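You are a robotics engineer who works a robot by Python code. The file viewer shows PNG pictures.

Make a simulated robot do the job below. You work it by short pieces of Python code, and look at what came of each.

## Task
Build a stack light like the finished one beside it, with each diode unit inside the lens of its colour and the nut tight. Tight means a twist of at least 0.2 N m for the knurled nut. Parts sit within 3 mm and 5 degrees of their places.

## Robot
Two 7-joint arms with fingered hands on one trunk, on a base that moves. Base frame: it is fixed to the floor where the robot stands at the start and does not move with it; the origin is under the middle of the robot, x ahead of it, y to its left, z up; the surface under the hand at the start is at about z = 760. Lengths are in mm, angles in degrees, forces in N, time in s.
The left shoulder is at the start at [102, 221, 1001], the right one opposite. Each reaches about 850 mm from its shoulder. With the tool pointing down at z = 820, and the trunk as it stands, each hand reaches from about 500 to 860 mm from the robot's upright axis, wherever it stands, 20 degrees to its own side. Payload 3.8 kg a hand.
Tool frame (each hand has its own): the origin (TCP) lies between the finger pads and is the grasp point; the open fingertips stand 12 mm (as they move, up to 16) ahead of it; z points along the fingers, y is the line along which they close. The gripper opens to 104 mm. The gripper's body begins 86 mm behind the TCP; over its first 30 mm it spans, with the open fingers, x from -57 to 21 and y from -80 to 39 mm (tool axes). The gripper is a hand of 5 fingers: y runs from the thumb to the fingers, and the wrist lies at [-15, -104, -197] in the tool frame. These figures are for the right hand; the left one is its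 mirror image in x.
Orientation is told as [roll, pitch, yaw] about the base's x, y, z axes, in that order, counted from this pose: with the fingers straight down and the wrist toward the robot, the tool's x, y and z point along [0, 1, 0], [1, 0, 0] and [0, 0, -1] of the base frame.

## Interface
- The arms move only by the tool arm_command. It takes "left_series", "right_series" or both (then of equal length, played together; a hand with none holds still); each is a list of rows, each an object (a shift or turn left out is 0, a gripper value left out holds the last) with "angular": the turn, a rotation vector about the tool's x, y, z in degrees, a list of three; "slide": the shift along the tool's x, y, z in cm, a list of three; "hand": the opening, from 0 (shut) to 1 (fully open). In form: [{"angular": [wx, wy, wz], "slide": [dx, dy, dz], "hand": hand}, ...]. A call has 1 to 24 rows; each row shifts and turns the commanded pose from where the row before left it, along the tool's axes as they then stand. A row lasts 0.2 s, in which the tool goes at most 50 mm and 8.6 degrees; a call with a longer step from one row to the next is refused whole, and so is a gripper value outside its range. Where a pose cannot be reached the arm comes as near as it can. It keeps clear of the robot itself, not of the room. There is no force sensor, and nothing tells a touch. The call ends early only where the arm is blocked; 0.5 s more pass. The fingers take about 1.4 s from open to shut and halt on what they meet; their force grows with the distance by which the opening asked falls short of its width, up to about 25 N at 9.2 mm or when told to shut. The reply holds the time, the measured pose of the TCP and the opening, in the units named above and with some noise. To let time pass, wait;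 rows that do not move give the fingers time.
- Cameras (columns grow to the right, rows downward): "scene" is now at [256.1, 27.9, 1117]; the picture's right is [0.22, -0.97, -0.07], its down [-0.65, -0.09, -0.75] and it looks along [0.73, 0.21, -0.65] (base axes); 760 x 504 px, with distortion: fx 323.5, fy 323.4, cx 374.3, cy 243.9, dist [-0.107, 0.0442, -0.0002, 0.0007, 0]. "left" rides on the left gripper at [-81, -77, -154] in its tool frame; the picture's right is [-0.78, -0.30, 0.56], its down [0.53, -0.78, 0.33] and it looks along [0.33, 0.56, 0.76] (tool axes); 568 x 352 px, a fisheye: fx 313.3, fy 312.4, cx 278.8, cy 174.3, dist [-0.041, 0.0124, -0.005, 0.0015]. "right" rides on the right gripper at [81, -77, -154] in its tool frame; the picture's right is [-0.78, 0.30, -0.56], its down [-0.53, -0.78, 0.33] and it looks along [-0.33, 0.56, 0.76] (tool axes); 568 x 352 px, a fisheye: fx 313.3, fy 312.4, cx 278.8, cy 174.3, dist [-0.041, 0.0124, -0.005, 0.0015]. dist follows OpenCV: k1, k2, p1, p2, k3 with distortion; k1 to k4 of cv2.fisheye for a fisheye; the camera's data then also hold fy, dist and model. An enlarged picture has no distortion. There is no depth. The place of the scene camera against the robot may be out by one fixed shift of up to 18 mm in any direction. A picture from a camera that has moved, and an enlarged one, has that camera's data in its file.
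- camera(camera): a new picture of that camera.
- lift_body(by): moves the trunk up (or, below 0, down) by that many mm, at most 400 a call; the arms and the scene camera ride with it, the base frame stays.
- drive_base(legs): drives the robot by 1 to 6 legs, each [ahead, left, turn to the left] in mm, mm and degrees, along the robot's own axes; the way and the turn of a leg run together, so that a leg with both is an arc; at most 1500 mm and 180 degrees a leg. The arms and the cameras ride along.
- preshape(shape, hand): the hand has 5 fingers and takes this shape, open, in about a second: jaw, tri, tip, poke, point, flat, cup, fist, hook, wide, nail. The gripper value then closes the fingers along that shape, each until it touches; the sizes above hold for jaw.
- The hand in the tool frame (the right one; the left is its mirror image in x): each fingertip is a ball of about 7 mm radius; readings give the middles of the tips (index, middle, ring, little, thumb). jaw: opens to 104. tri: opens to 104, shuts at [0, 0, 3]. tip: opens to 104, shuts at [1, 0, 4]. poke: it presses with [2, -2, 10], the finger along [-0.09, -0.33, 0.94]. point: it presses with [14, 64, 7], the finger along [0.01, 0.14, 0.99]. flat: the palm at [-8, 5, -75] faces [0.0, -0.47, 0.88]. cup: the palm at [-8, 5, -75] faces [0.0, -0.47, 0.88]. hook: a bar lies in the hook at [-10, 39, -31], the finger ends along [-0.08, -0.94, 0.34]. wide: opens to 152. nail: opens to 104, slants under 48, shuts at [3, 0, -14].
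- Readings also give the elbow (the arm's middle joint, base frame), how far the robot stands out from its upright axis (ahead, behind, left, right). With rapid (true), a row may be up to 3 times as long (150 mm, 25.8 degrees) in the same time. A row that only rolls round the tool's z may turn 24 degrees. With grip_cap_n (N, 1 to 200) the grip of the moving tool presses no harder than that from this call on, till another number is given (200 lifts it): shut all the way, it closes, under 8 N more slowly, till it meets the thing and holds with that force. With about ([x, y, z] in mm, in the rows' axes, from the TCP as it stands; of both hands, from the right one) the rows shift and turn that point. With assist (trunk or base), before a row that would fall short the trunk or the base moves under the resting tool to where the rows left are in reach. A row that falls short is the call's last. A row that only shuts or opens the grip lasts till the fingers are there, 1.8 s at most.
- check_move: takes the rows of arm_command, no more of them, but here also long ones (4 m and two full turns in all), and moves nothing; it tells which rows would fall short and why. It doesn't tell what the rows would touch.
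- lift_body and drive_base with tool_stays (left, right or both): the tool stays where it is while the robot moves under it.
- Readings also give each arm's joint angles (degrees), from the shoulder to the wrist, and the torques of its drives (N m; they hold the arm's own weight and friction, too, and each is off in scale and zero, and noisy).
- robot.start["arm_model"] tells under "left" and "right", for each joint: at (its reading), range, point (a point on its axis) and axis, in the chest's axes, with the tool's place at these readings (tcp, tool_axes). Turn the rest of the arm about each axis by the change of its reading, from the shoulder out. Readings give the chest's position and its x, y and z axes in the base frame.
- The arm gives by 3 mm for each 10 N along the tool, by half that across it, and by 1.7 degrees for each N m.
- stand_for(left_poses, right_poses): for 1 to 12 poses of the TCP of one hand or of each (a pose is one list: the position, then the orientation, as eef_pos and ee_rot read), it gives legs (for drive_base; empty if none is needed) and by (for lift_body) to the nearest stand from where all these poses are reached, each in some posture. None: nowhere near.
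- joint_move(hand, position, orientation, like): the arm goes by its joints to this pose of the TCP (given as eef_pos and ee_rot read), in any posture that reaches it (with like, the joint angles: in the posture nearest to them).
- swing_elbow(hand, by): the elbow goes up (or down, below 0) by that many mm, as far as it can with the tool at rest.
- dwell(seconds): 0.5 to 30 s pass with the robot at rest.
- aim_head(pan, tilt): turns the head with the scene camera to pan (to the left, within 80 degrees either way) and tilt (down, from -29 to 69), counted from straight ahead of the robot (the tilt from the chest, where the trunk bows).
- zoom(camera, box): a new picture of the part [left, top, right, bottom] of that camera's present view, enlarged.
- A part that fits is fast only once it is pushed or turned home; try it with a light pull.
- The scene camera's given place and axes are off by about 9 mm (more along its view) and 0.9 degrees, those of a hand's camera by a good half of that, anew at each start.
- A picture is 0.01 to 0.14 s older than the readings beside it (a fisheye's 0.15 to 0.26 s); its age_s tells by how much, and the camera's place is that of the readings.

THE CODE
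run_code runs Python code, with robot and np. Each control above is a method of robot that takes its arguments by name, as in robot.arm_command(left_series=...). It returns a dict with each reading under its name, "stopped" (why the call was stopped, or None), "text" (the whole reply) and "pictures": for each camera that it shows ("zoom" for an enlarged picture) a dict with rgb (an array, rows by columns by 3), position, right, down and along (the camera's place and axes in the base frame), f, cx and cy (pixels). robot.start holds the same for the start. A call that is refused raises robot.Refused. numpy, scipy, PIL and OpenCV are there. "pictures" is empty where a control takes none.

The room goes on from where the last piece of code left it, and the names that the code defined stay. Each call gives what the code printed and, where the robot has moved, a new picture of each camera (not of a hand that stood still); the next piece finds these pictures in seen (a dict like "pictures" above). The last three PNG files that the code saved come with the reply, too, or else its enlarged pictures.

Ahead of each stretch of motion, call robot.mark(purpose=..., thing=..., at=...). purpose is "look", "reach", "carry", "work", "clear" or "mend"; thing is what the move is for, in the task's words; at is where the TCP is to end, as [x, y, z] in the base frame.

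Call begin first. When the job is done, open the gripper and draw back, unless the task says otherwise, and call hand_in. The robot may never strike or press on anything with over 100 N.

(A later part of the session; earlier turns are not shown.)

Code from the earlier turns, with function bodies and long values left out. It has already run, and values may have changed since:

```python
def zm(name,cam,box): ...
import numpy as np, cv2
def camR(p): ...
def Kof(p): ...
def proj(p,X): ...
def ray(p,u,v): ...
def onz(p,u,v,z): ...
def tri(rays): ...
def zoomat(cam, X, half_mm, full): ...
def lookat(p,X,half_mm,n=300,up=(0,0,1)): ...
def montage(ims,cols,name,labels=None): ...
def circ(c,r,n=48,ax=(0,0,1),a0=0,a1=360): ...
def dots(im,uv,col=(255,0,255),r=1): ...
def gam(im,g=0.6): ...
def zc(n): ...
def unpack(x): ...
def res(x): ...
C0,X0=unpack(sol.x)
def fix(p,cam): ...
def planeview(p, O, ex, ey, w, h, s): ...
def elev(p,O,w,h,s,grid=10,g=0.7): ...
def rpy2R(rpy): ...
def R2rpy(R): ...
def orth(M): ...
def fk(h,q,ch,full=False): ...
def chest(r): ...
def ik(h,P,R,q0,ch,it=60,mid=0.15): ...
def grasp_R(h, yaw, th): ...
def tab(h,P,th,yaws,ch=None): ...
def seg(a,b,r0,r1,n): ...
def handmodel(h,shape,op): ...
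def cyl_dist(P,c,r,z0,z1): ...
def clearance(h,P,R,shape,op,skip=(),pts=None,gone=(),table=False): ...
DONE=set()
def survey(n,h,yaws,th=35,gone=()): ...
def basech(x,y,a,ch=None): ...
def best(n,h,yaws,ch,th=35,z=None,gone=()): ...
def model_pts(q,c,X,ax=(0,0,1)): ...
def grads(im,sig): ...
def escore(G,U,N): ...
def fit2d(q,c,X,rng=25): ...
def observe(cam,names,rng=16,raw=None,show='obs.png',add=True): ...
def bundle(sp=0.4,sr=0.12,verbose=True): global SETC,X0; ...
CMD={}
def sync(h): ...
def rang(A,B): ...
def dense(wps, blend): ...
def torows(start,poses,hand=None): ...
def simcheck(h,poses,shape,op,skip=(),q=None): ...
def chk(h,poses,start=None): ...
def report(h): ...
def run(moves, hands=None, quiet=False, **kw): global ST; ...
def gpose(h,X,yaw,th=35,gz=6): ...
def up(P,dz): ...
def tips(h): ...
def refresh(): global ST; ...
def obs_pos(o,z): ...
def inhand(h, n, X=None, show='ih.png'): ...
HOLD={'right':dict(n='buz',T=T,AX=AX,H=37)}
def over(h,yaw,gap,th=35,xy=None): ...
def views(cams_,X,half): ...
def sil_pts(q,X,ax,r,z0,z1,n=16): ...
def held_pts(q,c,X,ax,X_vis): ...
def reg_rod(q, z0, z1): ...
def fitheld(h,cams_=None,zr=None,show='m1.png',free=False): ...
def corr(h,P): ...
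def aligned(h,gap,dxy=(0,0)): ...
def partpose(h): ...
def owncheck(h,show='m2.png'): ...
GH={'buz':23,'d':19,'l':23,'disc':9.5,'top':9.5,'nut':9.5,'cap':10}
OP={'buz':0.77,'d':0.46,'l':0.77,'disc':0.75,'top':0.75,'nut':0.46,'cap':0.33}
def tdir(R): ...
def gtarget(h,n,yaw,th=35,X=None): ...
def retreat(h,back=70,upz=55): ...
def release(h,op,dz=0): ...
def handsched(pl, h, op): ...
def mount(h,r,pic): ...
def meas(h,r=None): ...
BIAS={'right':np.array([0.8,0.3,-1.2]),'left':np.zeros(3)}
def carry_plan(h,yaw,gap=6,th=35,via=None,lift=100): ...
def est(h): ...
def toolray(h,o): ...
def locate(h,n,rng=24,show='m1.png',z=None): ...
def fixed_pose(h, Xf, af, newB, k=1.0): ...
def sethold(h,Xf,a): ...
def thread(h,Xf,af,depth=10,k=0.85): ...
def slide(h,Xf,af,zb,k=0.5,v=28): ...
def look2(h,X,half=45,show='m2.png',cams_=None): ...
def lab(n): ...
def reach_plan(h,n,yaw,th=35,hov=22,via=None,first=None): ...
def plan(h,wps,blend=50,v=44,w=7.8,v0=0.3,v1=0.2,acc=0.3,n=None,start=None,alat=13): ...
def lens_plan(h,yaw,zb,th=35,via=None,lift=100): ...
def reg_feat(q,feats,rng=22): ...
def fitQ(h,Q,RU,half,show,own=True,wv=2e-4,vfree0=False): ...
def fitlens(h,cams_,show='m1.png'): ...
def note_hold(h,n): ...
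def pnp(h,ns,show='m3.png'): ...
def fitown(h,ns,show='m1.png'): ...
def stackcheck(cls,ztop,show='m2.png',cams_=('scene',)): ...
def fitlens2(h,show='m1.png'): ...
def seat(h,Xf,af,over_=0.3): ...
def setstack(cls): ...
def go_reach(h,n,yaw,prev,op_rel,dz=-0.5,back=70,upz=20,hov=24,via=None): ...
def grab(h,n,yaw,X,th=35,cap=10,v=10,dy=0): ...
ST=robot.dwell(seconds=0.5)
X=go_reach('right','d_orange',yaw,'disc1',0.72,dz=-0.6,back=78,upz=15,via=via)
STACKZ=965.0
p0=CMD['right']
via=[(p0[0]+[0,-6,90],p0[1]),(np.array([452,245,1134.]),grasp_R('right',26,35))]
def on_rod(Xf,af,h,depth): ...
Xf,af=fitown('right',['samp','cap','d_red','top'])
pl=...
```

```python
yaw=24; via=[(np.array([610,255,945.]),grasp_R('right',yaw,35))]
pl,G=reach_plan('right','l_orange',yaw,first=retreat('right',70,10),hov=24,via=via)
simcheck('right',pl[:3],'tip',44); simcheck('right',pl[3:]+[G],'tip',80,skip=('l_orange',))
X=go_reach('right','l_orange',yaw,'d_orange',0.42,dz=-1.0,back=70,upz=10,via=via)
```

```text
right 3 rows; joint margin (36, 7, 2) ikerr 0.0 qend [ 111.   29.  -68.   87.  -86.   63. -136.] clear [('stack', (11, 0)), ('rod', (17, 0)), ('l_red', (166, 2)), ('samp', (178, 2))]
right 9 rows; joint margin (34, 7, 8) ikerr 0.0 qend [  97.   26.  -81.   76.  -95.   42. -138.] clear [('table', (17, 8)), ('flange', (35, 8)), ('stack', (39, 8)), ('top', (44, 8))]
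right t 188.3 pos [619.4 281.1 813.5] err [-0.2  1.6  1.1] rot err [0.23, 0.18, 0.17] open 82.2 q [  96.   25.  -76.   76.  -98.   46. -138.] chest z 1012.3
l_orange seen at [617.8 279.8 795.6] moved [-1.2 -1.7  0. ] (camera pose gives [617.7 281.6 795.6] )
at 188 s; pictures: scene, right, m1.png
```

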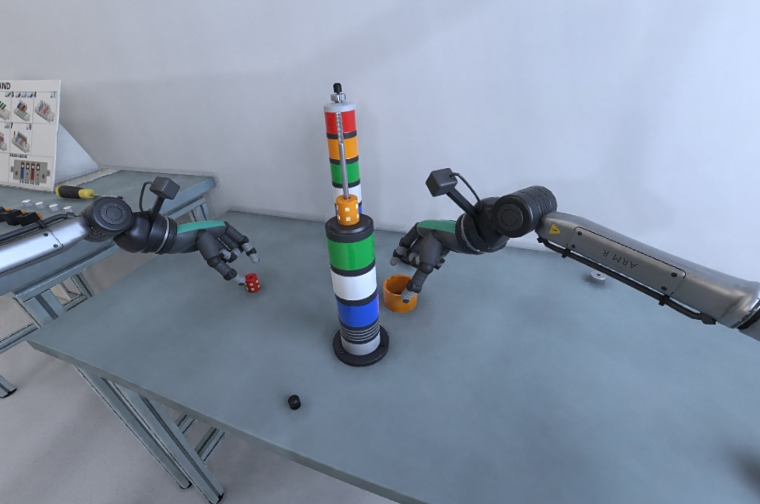

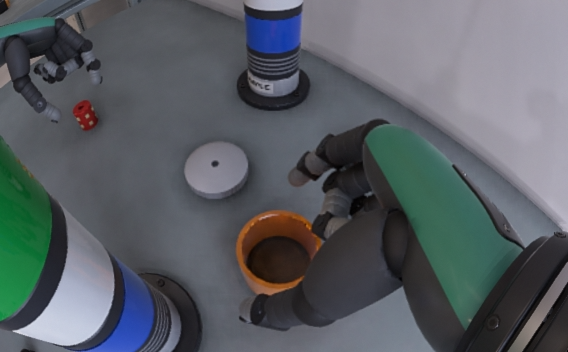

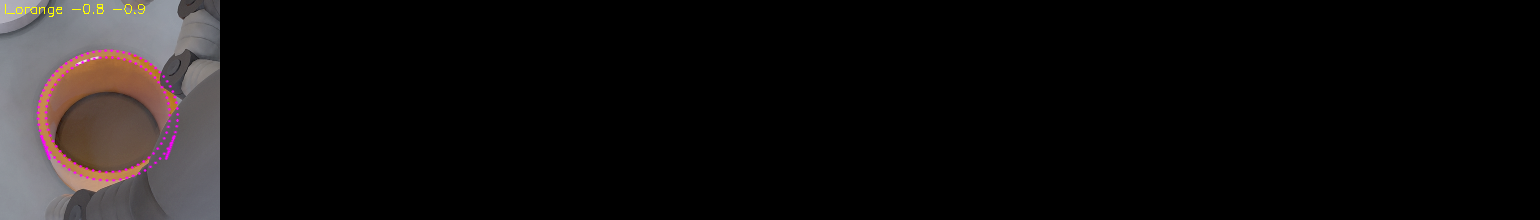

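```python
grab('right','l_orange',24,X,cap=9,dy=2)
assert 46<ST['right_opening']<56 and np.linalg.norm(HOLD['right']['T']-[6,-2,-4])<4
pl=lens_plan('right',28,STACKZ+5); pl=pl+[pl[-1]]*2
simcheck('right',pl,'tip',56,skip=('l_orange','stack'))
B_=np.array([p+R@HOLD['right']['T']-[0,0,36]-X0['rodtop']+BIAS['right'] for p,R in pl]); print(B_)
r_=np.hypot(B_[:,0],B_[:,1]); assert not np.any((r_>15)&(r_<60)&(B_[:,2]<12)); assert len(pl)<=24
robot.mark(purpose='carry',thing='orange lens over the rod onto the disc',at=(pl[-1][0]-[0,0,8]).tolist())
run({'right':pl}); print(ST['right_fingertips'])
Xf,af=fitlens2('right')
```

```text
right t 192.1 pos [620.5 279.3 789.7] err [0.2 0.7 1.2] rot err [0.12, 0.14, 0.02] open 50.5 q [  94.   25.  -76.   76.  -98.   44. -140.] chest z 1012.2
[[0.9, 28.7, 3.3], [-8.5, -4.1, -54.1], [-25.4, -7.8, -61.8], [-36.5, -9.0, -66.4], [-0.1, -36.0, 2.8]]
l_orange seen at [616.1 279.4 795.6] moved [-2.8 -2.1  0. ] (camera pose gives [616.6 280.3 795.6] )
in hand [ 6.  -3.7 -4.5]
right 20 rows; joint margin (29, 7, 7) ikerr 0.0 qend [ 116.   25.  -73.   90.  -91.   61. -122.] clear [('rod', (20, 13)), ('table', (31, 0)), ('flange', (47, 0)), ('top', (52, 0))]
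[[ 101.7  -38.2 -309.6]
 [ 101.7  -38.2 -281.3]
 [ 101.   -38.  -239. ]
 [  99.1  -37.3 -191. ]
 [  96.1  -36.2 -143.2]
 [  92.8  -35.   -95.3]
 [  89.6  -33.8  -48. ]
 [  84.1  -31.8   -8.7]
 [  71.1  -26.9   17.6]
 [  51.6  -19.5   29.8]
 [  25.4   -9.6   31.4]
 [   7.5   -2.8   25.7]
 [   0.2   -0.1    8.4]
 [  -0.     0.   -23.3]
 [  -0.     0.   -60.4]
 [  -0.     0.   -88. ]
 [  -0.     0.  -105.6]
 [  -0.     0.  -113.5]
 [  -0.     0.  -113.5]
 [  -0.     0.  -113.5]]
right t 196.2 pos [ 518.5  318.  1000.3] err [-0.1  0.8  1.5] rot err [0.15, 0.21, 0.13] open 50.2 q [ 113.   24.  -70.   90.  -93.   63. -122.] chest z 1012.6
[[0.9, 28.7, 3.3], [-9.8, -1.9, -58.8], [-25.1, -4.9, -65.2], [-36.9, -6.2, -70.5], [-0.1, -36.0, 2.8]]
scene shift 0.20; own shift [-0.85, 1.42, -0.54]; 
fit [1.71, 1.38, 2.08, -0.84, -0.48, 0.09] bottom - rod axis [1.98, 1.53] bottom z 972.1 (tip -111.4, stack +7.1) tilt [-0.84, -0.48]
at 196 s; pictures: scene, right, ih.png, m1.png
```

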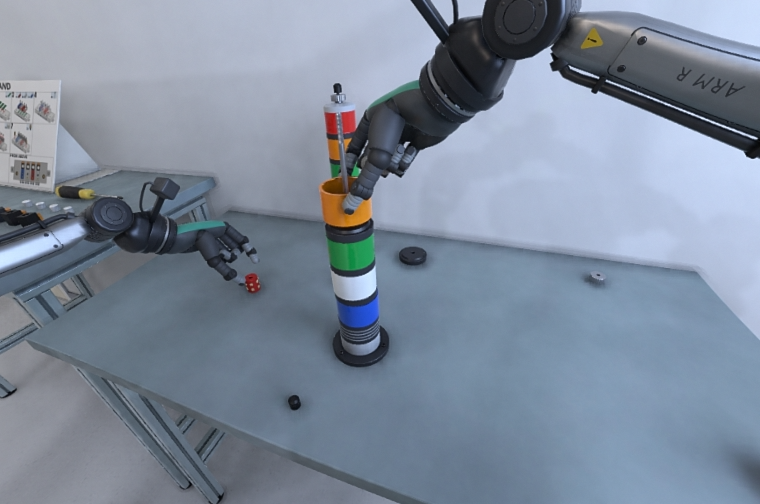

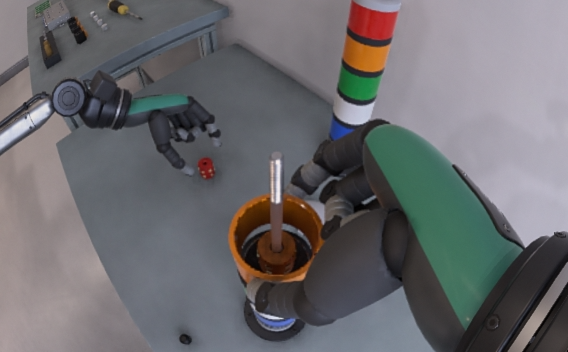

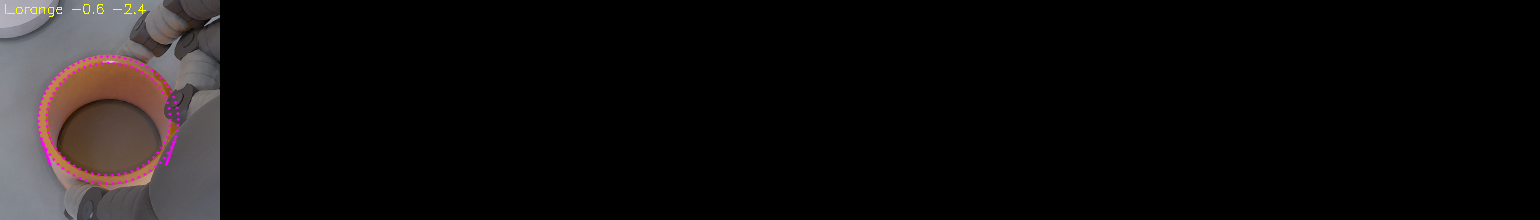

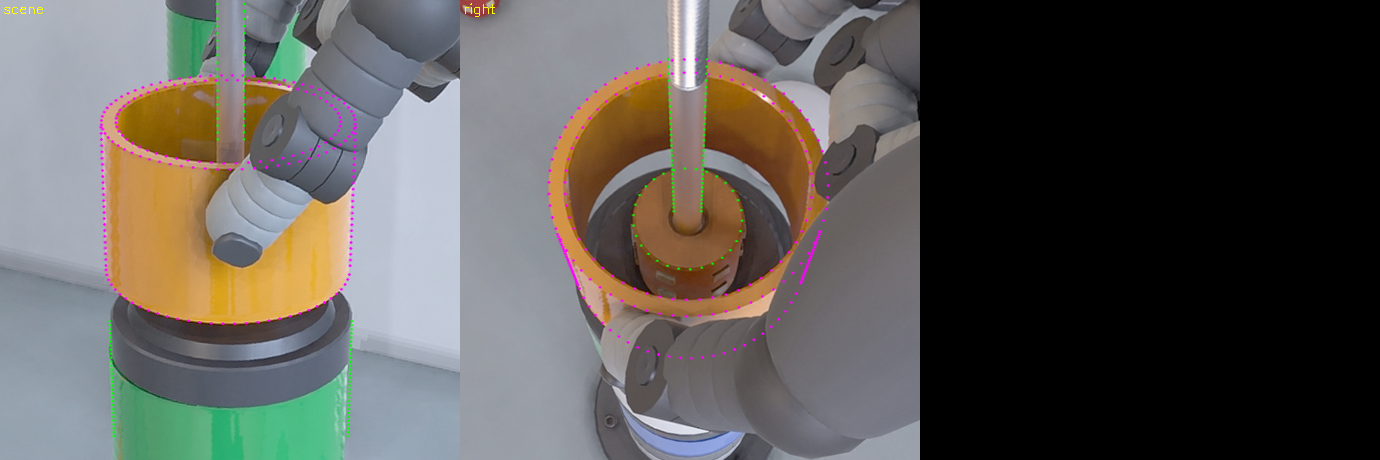

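```python
seat('right',Xf-[0.3,0,0],af,over_=0.5)
Xf,af=fitlens2('right')
DONE.add('l_orange')
for yaw in (-20,-10,0,10):
    pl,G=reach_plan('right','disc2',yaw,first=retreat('right',78,15),hov=24,via=[(np.array([700,255,930.]),grasp_R('right',yaw,35))])
    print(yaw); simcheck('right',pl[3:]+[G],'tip',80,skip=('disc2',))
```

```text
right t 198.4 pos [515.3 316.  990.8] err [-2.1 -0.   2.6] rot err [0.47, -0.13, 0.14] open 49.0 q [ 112.   24.  -71.   91.  -93.   62. -122.] chest z 1012.6
[[0.3, 28.8, 4.3], [-9.8, -1.9, -58.8], [-25.3, -5.1, -65.8], [-36.9, -6.2, -70.5], [-0.1, -36.0, 2.8]]
scene shift 0.23; own shift [-1.91, 2.54, -1.7]; 
fit [-0.05, -0.66, 0.49, 0.23, 0.08, 0.25] bottom - rod axis [0.07, -0.5] bottom z 962.0 (tip -121.5, stack -3.0) tilt [0.15, 0.03]
-20
right 13 rows; joint margin (28, 2, 12) ikerr 0.0 qend [ 106.    5. -100.   49. -122.   42.  -79.] clear [('table', (2, 12)), ('wall', (46, 10)), ('stack', (49, 0)), ('top', (62, 12))]
-10
right 12 rows; joint margin (29, 2, 11) ikerr 0.0 qend [ 104.    6.  -95.   46. -113.   37.  -99.] clear [('table', (2, 11)), ('wall', (41, 9)), ('stack', (51, 0)), ('top', (67, 11))]
0
right 11 rows; joint margin (28, 2, 10) ikerr 0.0 qend [ 101.    5.  -88.   38.  -99.   36. -127.] clear [('table', (2, 10)), ('wall', (38, 8)), ('stack', (52, 0)), ('rod', (73, 0))]
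10
right 11 rows; joint margin (9, 7, 10) ikerr 0.0 qend [ 100.   -5.  -74.   16.  -85.   41. -163.] clear [('table', (2, 10)), ('wall', (37, 7)), ('stack', (53, 0)), ('rod', (74, 0))]
at 198 s; pictures: scene, right, m1.png
```

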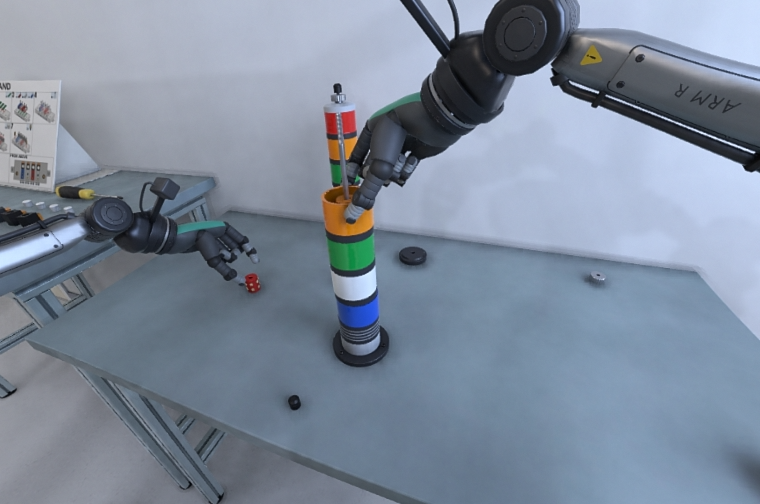

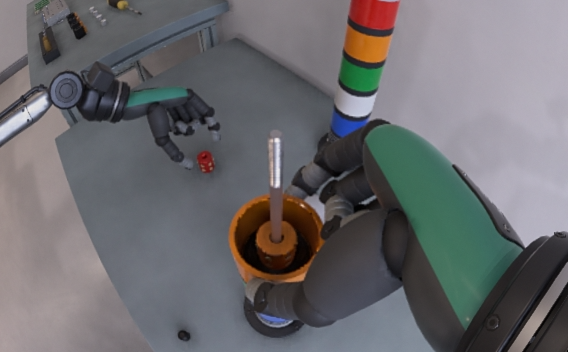

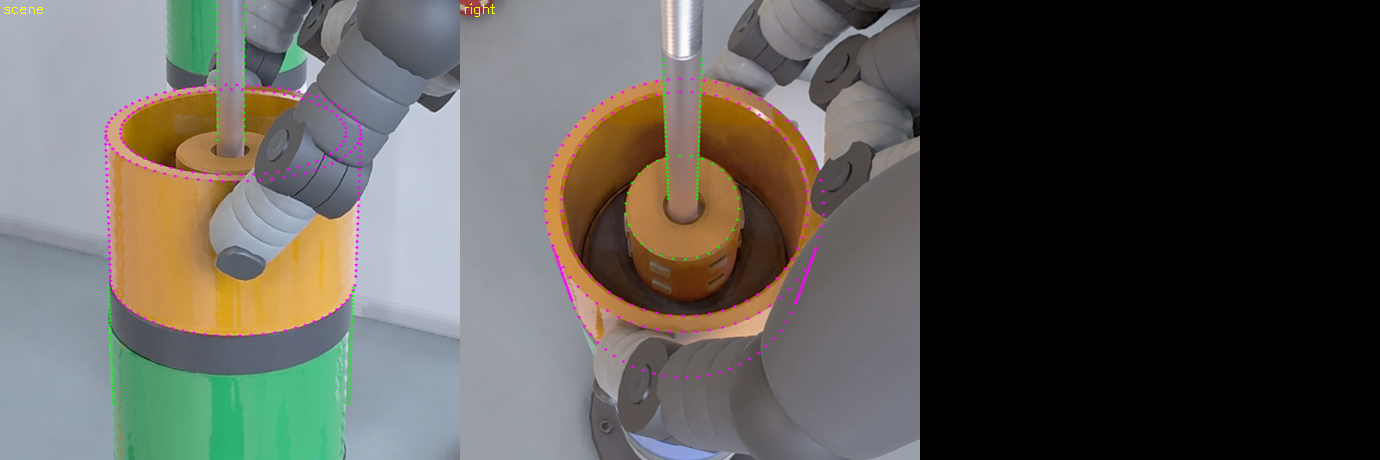

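```python
STACKZ+=33.1
yaw=-8; via=[(np.array([700,250,930.]),grasp_R('right',yaw,35))]
pl,G=reach_plan('right','disc2',yaw,first=retreat('right',78,15),hov=24,via=via)
simcheck('right',pl[:4],'tip',78); chk('right',pl+[G])
X=go_reach('right','disc2',yaw,'l_orange',0.75,dz=0,back=78,upz=15,via=via)
stackcheck('l',STACKZ); print(ST['right_eef_pos'],est('right')[0])
```

```text
right 4 rows; joint margin (43, 7, 2) ikerr 0.0 qend [ 113.   31.  -71.   87.  -90.   63. -127.] clear [('stack', (9, 0)), ('rod', (32, 0)), ('samp', (170, 3)), ('l_red', (179, 0))]
check: every row is in reach
right fingertips at the last pose, as now bent (base frame): [[779.0, 281.0, 771.0], [742.0, 242.0, 818.0], [737.0, 226.0, 814.0], [734.0, 214.0, 811.0], [715.0, 289.0, 772.0]]
right t 203.5 pos [751.2 281.7 798.3] err [ 0.9 -0.6  0.6] rot err [0.14, -0.04, 0.09] open 79.0 q [ 102.    7.  -84.   46. -117.   42. -107.] chest z 1012.9
disc2 seen at [749.1 284.8 775.9] moved [-1.7  0.4  0. ] (camera pose gives [750.  284.1 775.9] )
scene stack top at z 997.7 (expected 998.1), side -0.8
[749.7, 282.2, 798.8] [750.5 282.4 797.6]
at 204 s; pictures: scene, right, m1.png, m2.png
```

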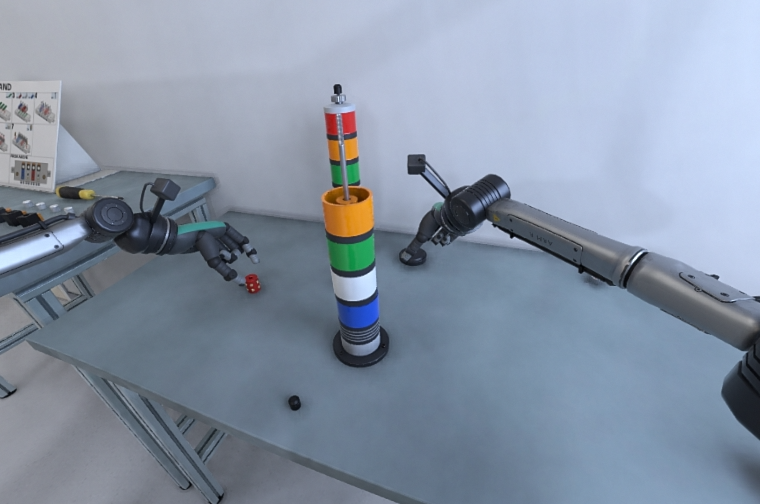

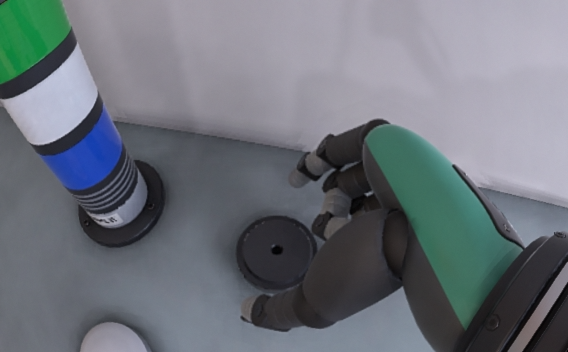

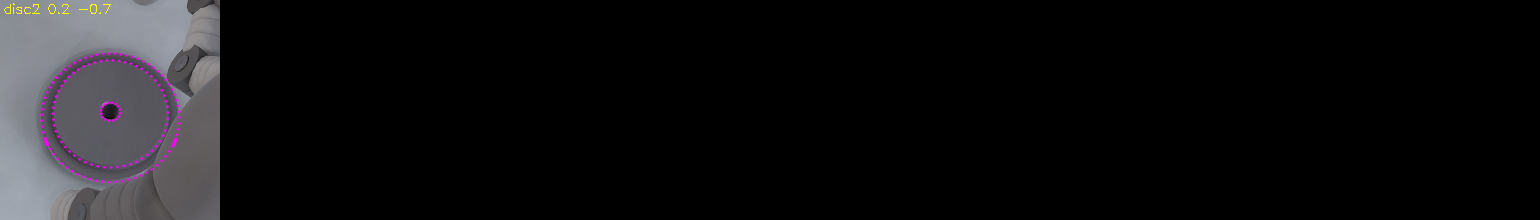

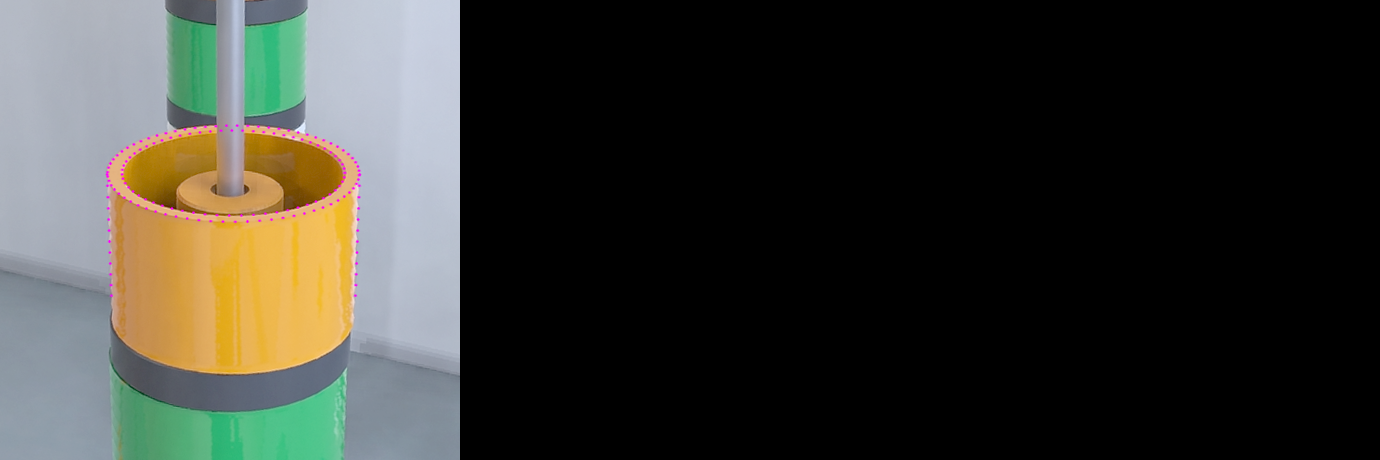

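```python
STACKZ=998.0; GH['disc']=10.6
grab('right','disc2',-8,X,cap=9,dy=2,v=8)
assert 46<ST['right_opening']<56 and np.linalg.norm(HOLD['right']['T']-[3,-2,-1])<4
p0=CMD['right']
via=[(p0[0]+[-5,-3,80],p0[1]),(np.array([605,270,1130.]),grasp_R('right',22,35))]
pl=carry_plan('right',32,gap=5.5,via=via); pl=pl+[pl[-1]]*2
simcheck('right',pl,'tip',56,skip=('disc2',))
B_=np.array([p+R@HOLD['right']['T']-[0,0,16]-X0['rodtop']+BIAS['right'] for p,R in pl]); print(B_[-11:])
```

```text
right t 207.1 pos [751.1 281.  774.5] err [ 0.6 -1.3  1.5] rot err [0.02, -0.01, 0.1] open 50.1 q [  99.    6.  -85.   44. -117.   39. -107.] chest z 1012.9
[[0.4, 31.9, 3.2], [-9.3, -4.3, -54.0], [-24.7, -7.0, -61.6], [-35.8, -8.8, -68.0], [-1.0, -33.1, 3.0]]
disc2 seen at [750.3 285.1 775.9] moved [-0.5  0.6  0. ] (camera pose gives [751.3 283.6 775.9] )
in hand [ 3.6 -0.8 -0.9]
right 18 rows; joint margin (30, 2, 0) ikerr 0.0 qend [ 124.   18.  -66.   75.  -82.   71. -131.] clear [('table', (14, 0)), ('rod', (26, 15)), ('wall', (44, 0)), ('top', (77, 0))]
[[136.1 -42.2 -58.4]
 [116.6 -43.4 -20.8]
 [ 95.  -41.4   8.7]
 [ 72.  -34.8  25. ]
 [ 47.  -24.   29.5]
 [ 23.1 -11.8  27.5]
 [  7.1  -3.6  24.7]
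 [  0.3  -0.2  14. ]
 [ -0.    0.    5.5]
 [ -0.    0.    5.5]
 [ -0.    0.    5.5]]
at 207 s; pictures: scene, right, ih.png
```

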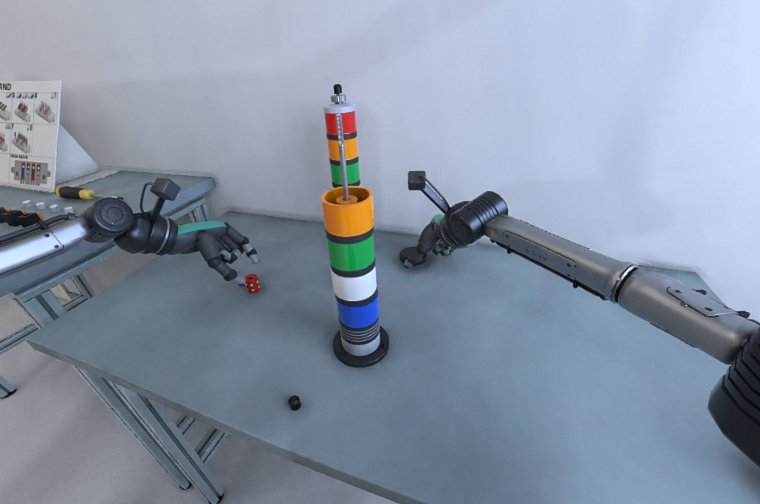

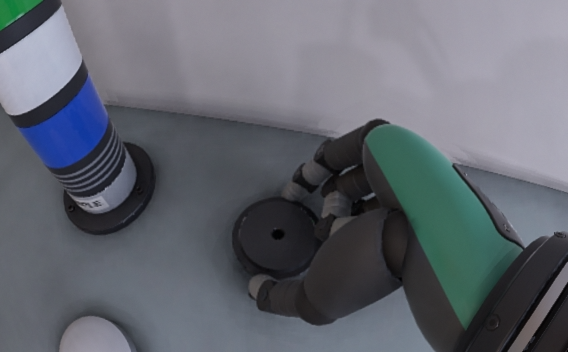

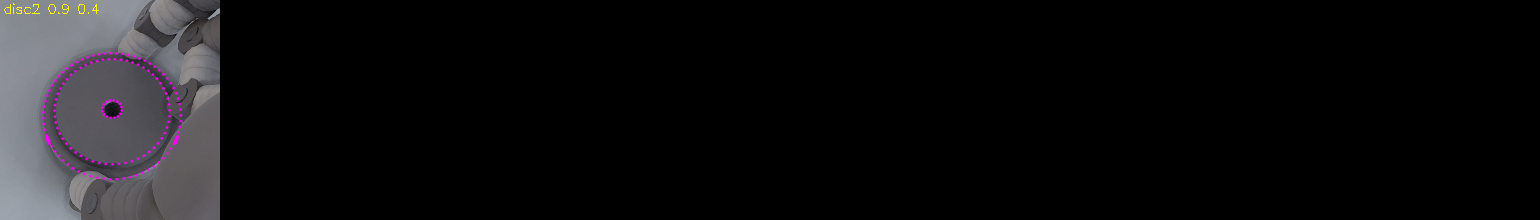

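```python
robot.mark(purpose='carry',thing='black spacer disc onto the rod',at=[515,316,STACKZ+10])
run({'right':pl}); print(ST['right_fingertips'])
Xf,af=fitown('right',['samp','cap','d_red'])
```

```text
right t 210.8 pos [ 518.   315.9 1103. ] err [1.8 0.  0.8] rot err [0.03, -0.04, -0.01] open 50.0 q [ 122.   16.  -63.   75.  -84.   73. -131.] chest z 1012.9
[[0.4, 31.9, 3.2], [-9.2, -3.8, -59.9], [-24.7, -5.1, -65.2], [-36.5, -4.8, -70.2], [-0.2, -32.3, 3.4]]
pnp [-0.54, -0.48, 0.04, 0.02, -0.0, -0.06] [('samp', 0.1), ('cap', 0.1), ('d_red', 0.1)]
scene shift 0.10; 
fit [2.44, 0.79, 1.43, 0.53, 0.17, 0.79] bottom - rod axis [2.36, 0.77] bottom z 1090.4 (tip +6.9, stack +92.4) tilt [0.53, 0.17]
at 211 s; pictures: scene, right, m3.png, m1.png
```

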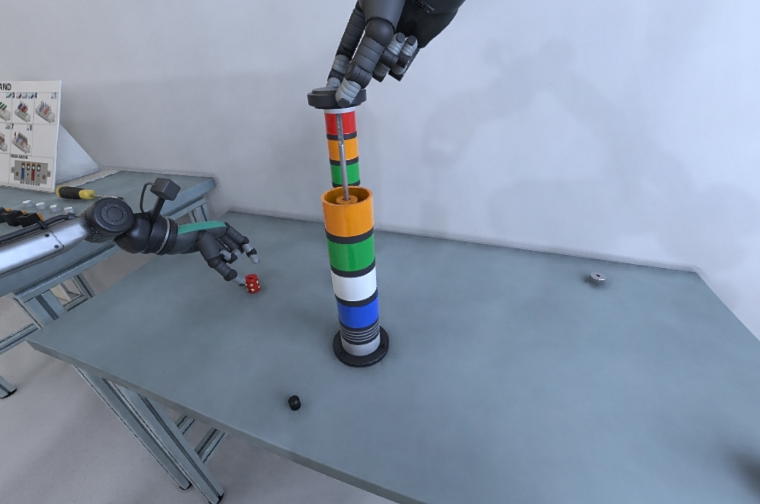

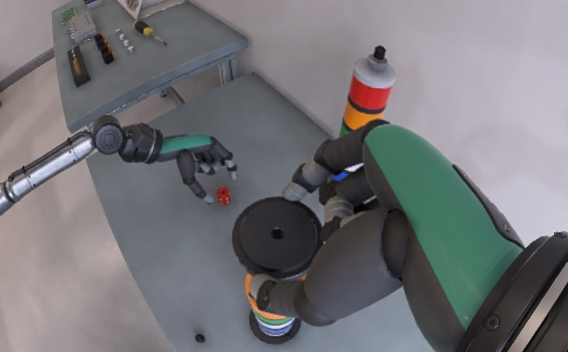

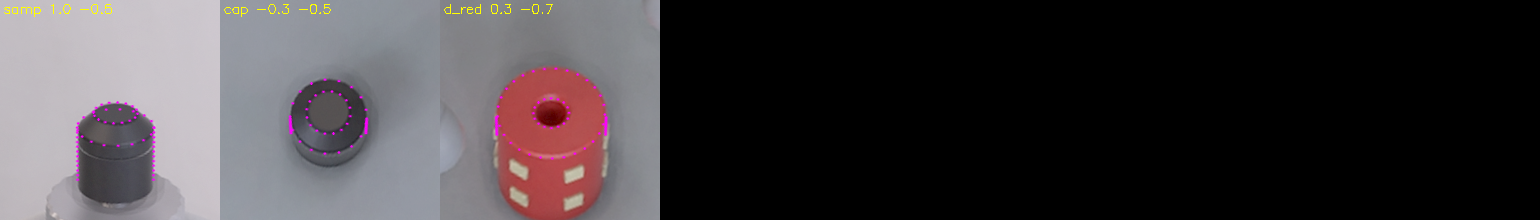

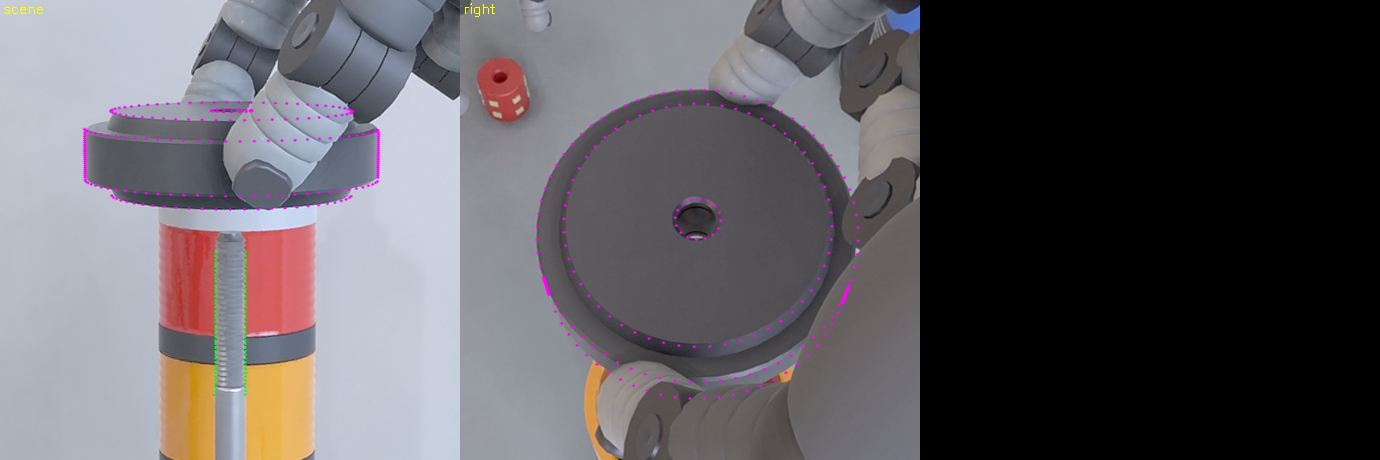

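```python
thread('right',Xf-[0.2,0,0],af,depth=12,k=0.5)
Xf,af=fitown('right',['samp','cap','d_red'])
if on_rod(Xf,af,'right',12):
    slide('right',Xf,af,STACKZ-3+0.3,k=0.4)
    V=look2('right',np.r_[X0['rodtop'][:2],STACKZ],48,cams_=['scene','right'])
    DONE.add('disc2')
    for yaw in (-30,-20,-10,0):
        pl,G=reach_plan('right','l_red',yaw,first=retreat('right',78,15),hov=24,via=[(np.array([500,-60,930.]),grasp_R('right',yaw,35))])
        print(yaw); simcheck('right',pl[3:]+[G],'tip',80,skip=('l_red',))
```

```text
[[0.4, 31.9, 3.2], [-9.2, -3.8, -59.9], [-24.7, -5.1, -65.2], [-36.5, -4.8, -70.2], [-0.2, -32.3, 3.4]]
pnp [0.63, 0.21, 0.05, -0.01, 0.05, 0.0] [('samp', 0.0), ('cap', 0.1), ('d_red', 0.1)]
scene shift 0.10; 
fit [-0.87, 0.1, -0.32, 0.19, 0.45, 0.18] bottom - rod axis [-0.9, 0.03] bottom z 1071.2 (tip -12.3, stack +73.2) tilt [0.46, 0.54]
right t 215.4 pos [ 514.8  316.7 1007. ] err [ 0.4  1.7 -0.3] rot err [-0.14, 0.08, 0.0] open 49.6 q [ 112.   23.  -67.   88.  -91.   65. -128.] chest z 1012.9
[[0.4, 31.9, 3.2], [-9.2, -3.8, -59.9], [-24.7, -5.1, -65.2], [-36.5, -4.8, -70.2], [-1.9, -33.9, 3.5]]
-30
right 16 rows; joint margin (0, 4, 9) ikerr 17.7 qend [  92.  123.  -91.  144. -131.   30.  -87.] clear [('table', (17, 15)), ('stack', (73, 0)), ('rod', (97, 0)), ('samp', (212, 0))]
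-20
right 15 rows; joint margin (3, 4, 10) ikerr 0.0 qend [  84.  123.  -85.  139. -108.   21. -113.] clear [('table', (17, 14)), ('stack', (76, 0)), ('rod', (100, 0)), ('samp', (216, 0))]
-10
right 15 rows; joint margin (9, 4, 9) ikerr 0.0 qend [  94.  120.  -91.  134.  -82.   26. -147.] clear [('table', (17, 14)), ('stack', (75, 0)), ('rod', (99, 0)), ('samp', (215, 0))]
0
right 15 rows; joint margin (6, 7, 14) ikerr 0.0 qend [ 109.  118. -101.  128.  -70.   37. -166.] clear [('table', (17, 14)), ('stack', (74, 0)), ('rod', (98, 0)), ('samp', (215, 0))]
at 215 s; pictures: scene, right, m3.png, m1.png, m2.png
```

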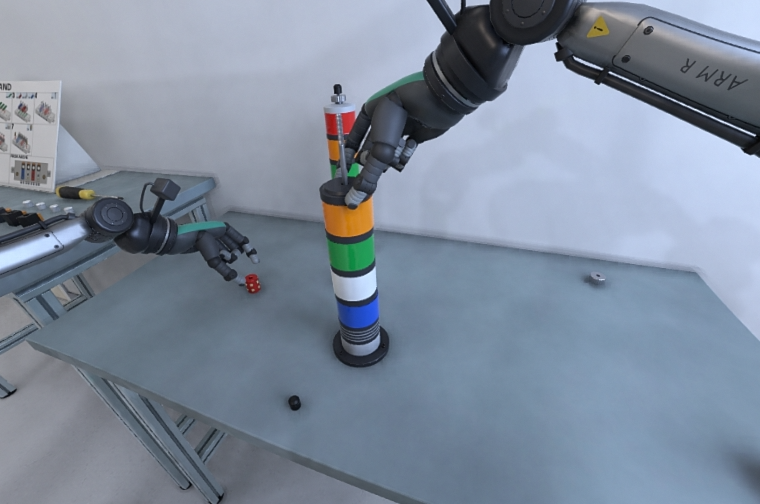

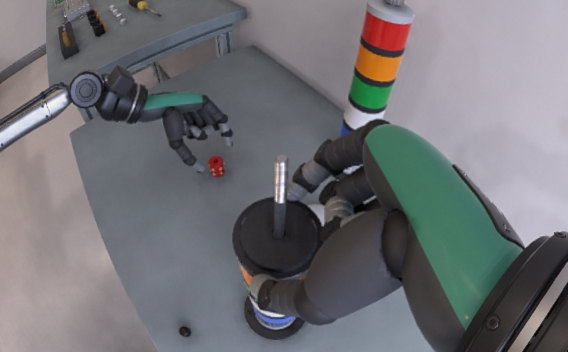

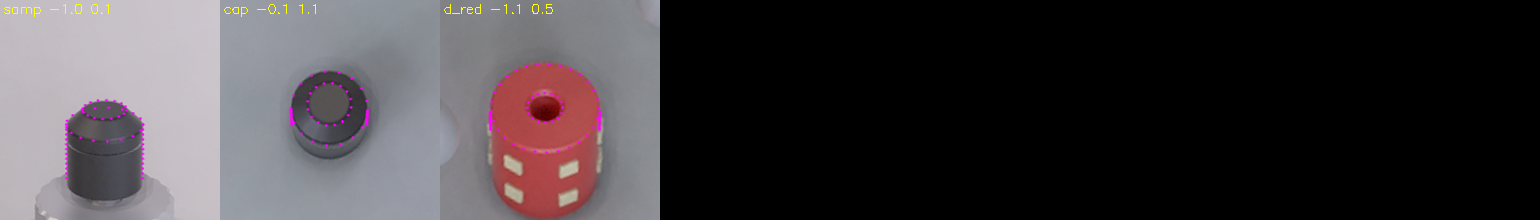

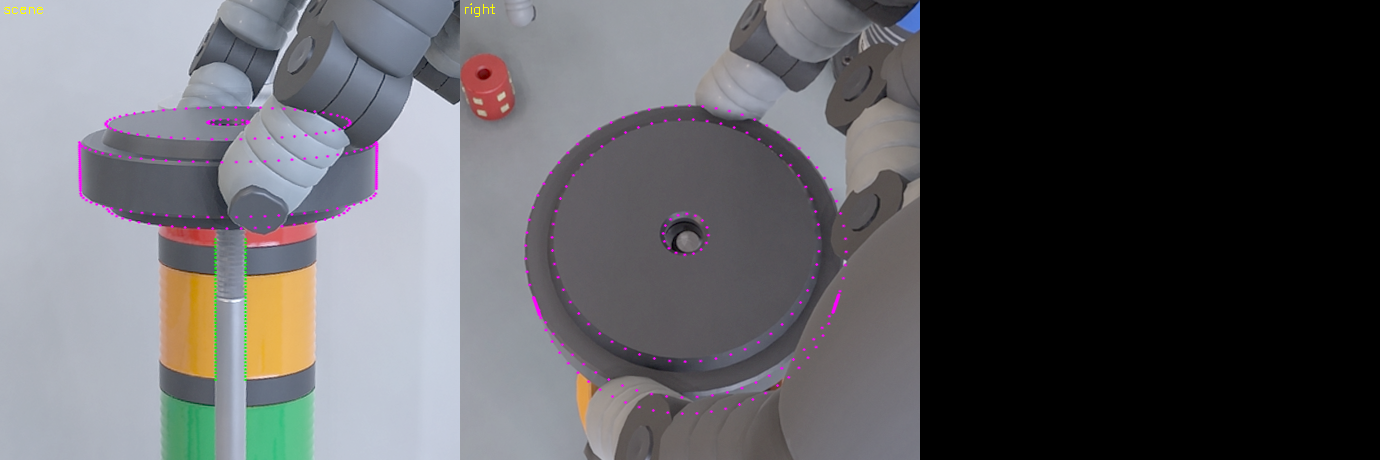

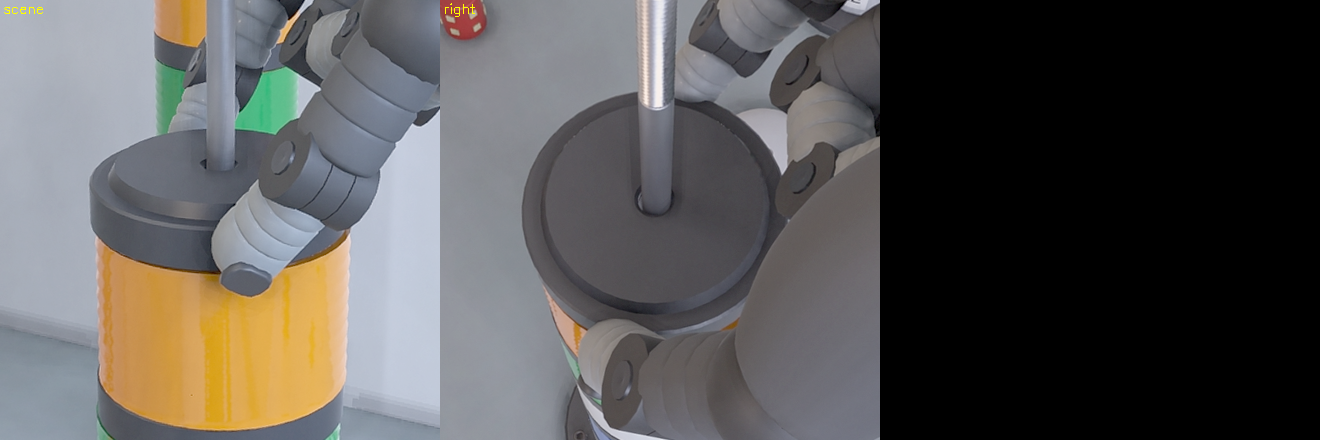

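```python
STACKZ+=13
XL=locate('left','d_red')
c=CMD['right']; P=(c[0]+[0.4,-0.8,-0.9],c[1])
yaw=-8; via=[(np.array([500,-60,930.]),grasp_R('right',yaw,35))]
pl,G=reach_plan('right','l_red',yaw,first=retreat('right',78,15),hov=24,via=via); chk('right',pl+[G])
robot.mark(purpose='clear',thing='black spacer disc',at=retreat('right',78,15)[0].tolist())
run({'right':[P,P]},{'right':[None,0.74]},quiet=True)
plR,G=reach_plan('right','l_red',yaw,first=retreat('right',78,15),hov=24,via=via)
GL=gtarget('left','d_red',12,X=XL); GL=(GL[0]-BIAS['left']+2*GL[1][:,1],GL[1]); plL=plan('left',[GL],v=10)
robot.mark(purpose='reach',thing='red diode unit (left hand) and red lens (right hand)',at=GL[0].tolist())
run({'right':plR+[plR[-1]],'left':plL+[GL]*2},{'left':[None]*(len(plL)+1)+[0.0],'right':handsched(plR,'right',OP['l'])},grip_cap_n=9)
print(ST['left_fingertips'])
note_hold('left','d_red')
stackcheck('disc',STACKZ)
```

```text
d_red seen at [588.1 555.7 787.8] moved [-0.9  1.   0. ] (camera pose gives [588.9 554.7 787.8] )
check: every row is in reach
right fingertips at the last pose, as now bent (base frame): [[461.0, -158.0, 786.0], [421.0, -196.0, 833.0], [416.0, -212.0, 829.0], [415.0, -225.0, 826.0], [397.0, -150.0, 787.0]]
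right t 221.1 pos [ 428.2 -157.2  813.6] err [-1.2 -0.4  1.2] rot err [0.23, 0.24, 0.28] open 81.1 q [  96.  121.  -87.  133.  -74.   32. -152.] chest z 1012.5
left t 221.1 pos [590.5 557.5 781.4] err [0.9 0.8 0.9] rot err [-0.29, 0.05, -0.02] open 18.5 q [ 91.  70. -77.  80. 110. -41.  15.] chest z 1012.5
[[0.3, 15.8, 3.5], [7.8, -2.9, -59.3], [25.0, -5.7, -64.8], [37.4, -6.0, -70.1], [-0.1, -16.2, 3.4]]
d_red seen at [589.8 556.  787.8] moved [0.8 1.3 0. ] (camera pose gives [590.7 555.4 787.8] )
in hand [-5.4 -0.3 -4.1]
scene stack top at z 1010.8 (expected 1011.0), side -0.3
at 221 s; pictures: scene, right, left, m1.png, ih.png, m2.png
```

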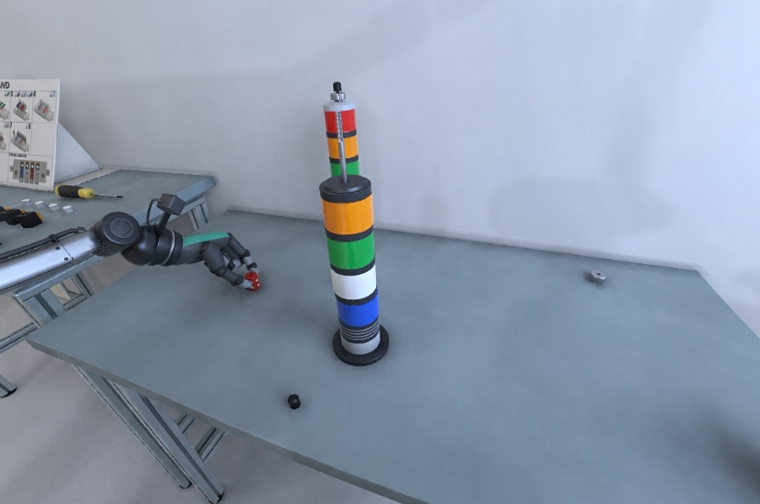

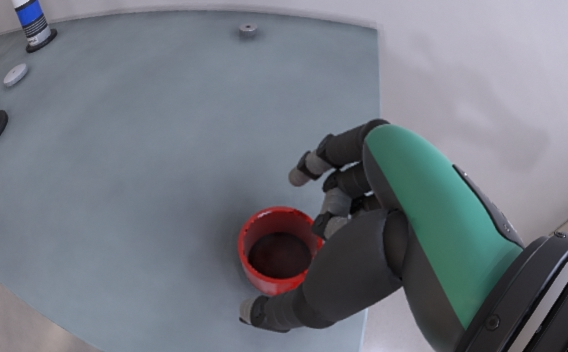

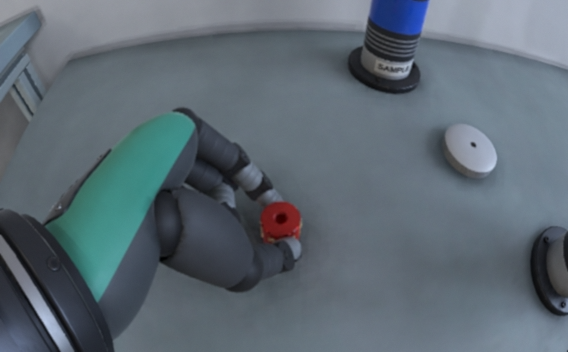

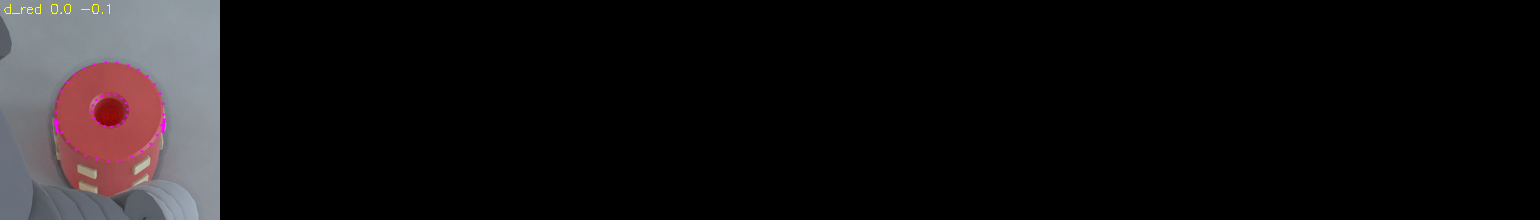

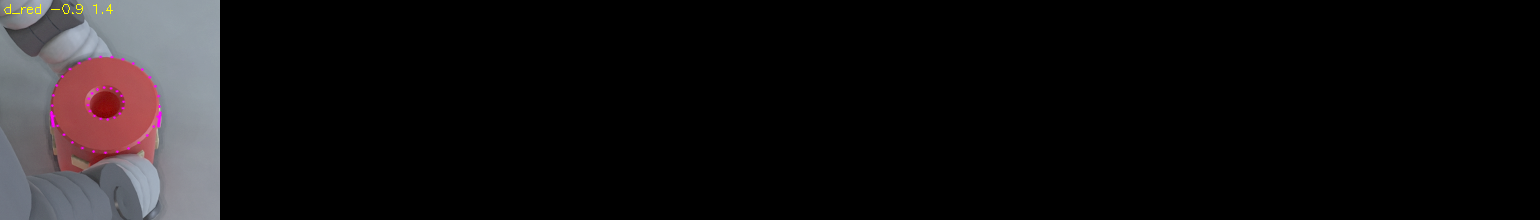

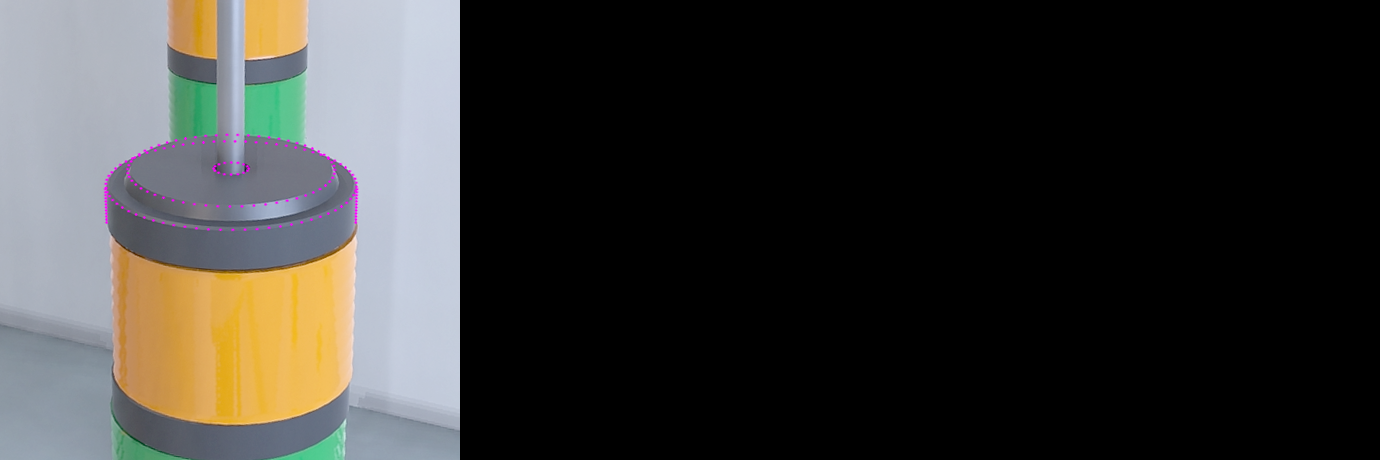

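```python
STACKZ=1010.9
pl=carry_plan('left',-5,gap=5.5); pl=pl+[pl[-1]]*2
simcheck('left',pl,'tip',24,skip=('d_red',))
robot.mark(purpose='carry',thing='red diode unit onto the rod',at=[515,320,STACKZ+22])
run({'left':pl}); print(ST['left_fingertips'])
Xf,af=fitown('left',['nut','samp','l_red','cap'])
```

```text
left 18 rows; joint margin (29, 6, 10) ikerr 0.0 qend [118.  49. -56.  93.  99. -81.  50.] clear [('rod', (18, 15)), ('table', (21, 0)), ('stack', (87, 15)), ('samp', (140, 7))]
left t 224.8 pos [ 516.7  319.6 1110.8] err [1.8 1.2 1.2] rot err [-0.31, 0.06, 0.02] open 18.5 q [126.  52. -66.  93. 105. -76.  49.] chest z 1012.8
[[0.3, 15.8, 3.5], [7.7, -2.2, -58.9], [25.4, -5.2, -65.1], [37.2, -5.8, -70.5], [-0.1, -16.2, 3.4]]
pnp [-0.01, 0.43, -1.53, 0.01, 0.1, 0.16] [('nut', 0.3), ('samp', 0.1), ('l_red', 0.4)]
scene shift 0.17; 
fit [1.43, -0.0, 0.8, -0.08, 0.24, 0.01] bottom - rod axis [1.45, -0.06] bottom z 1089.8 (tip +6.3, stack +78.9) tilt [-0.08, 0.24]
at 225 s; pictures: scene, left, m3.png, m1.png
```

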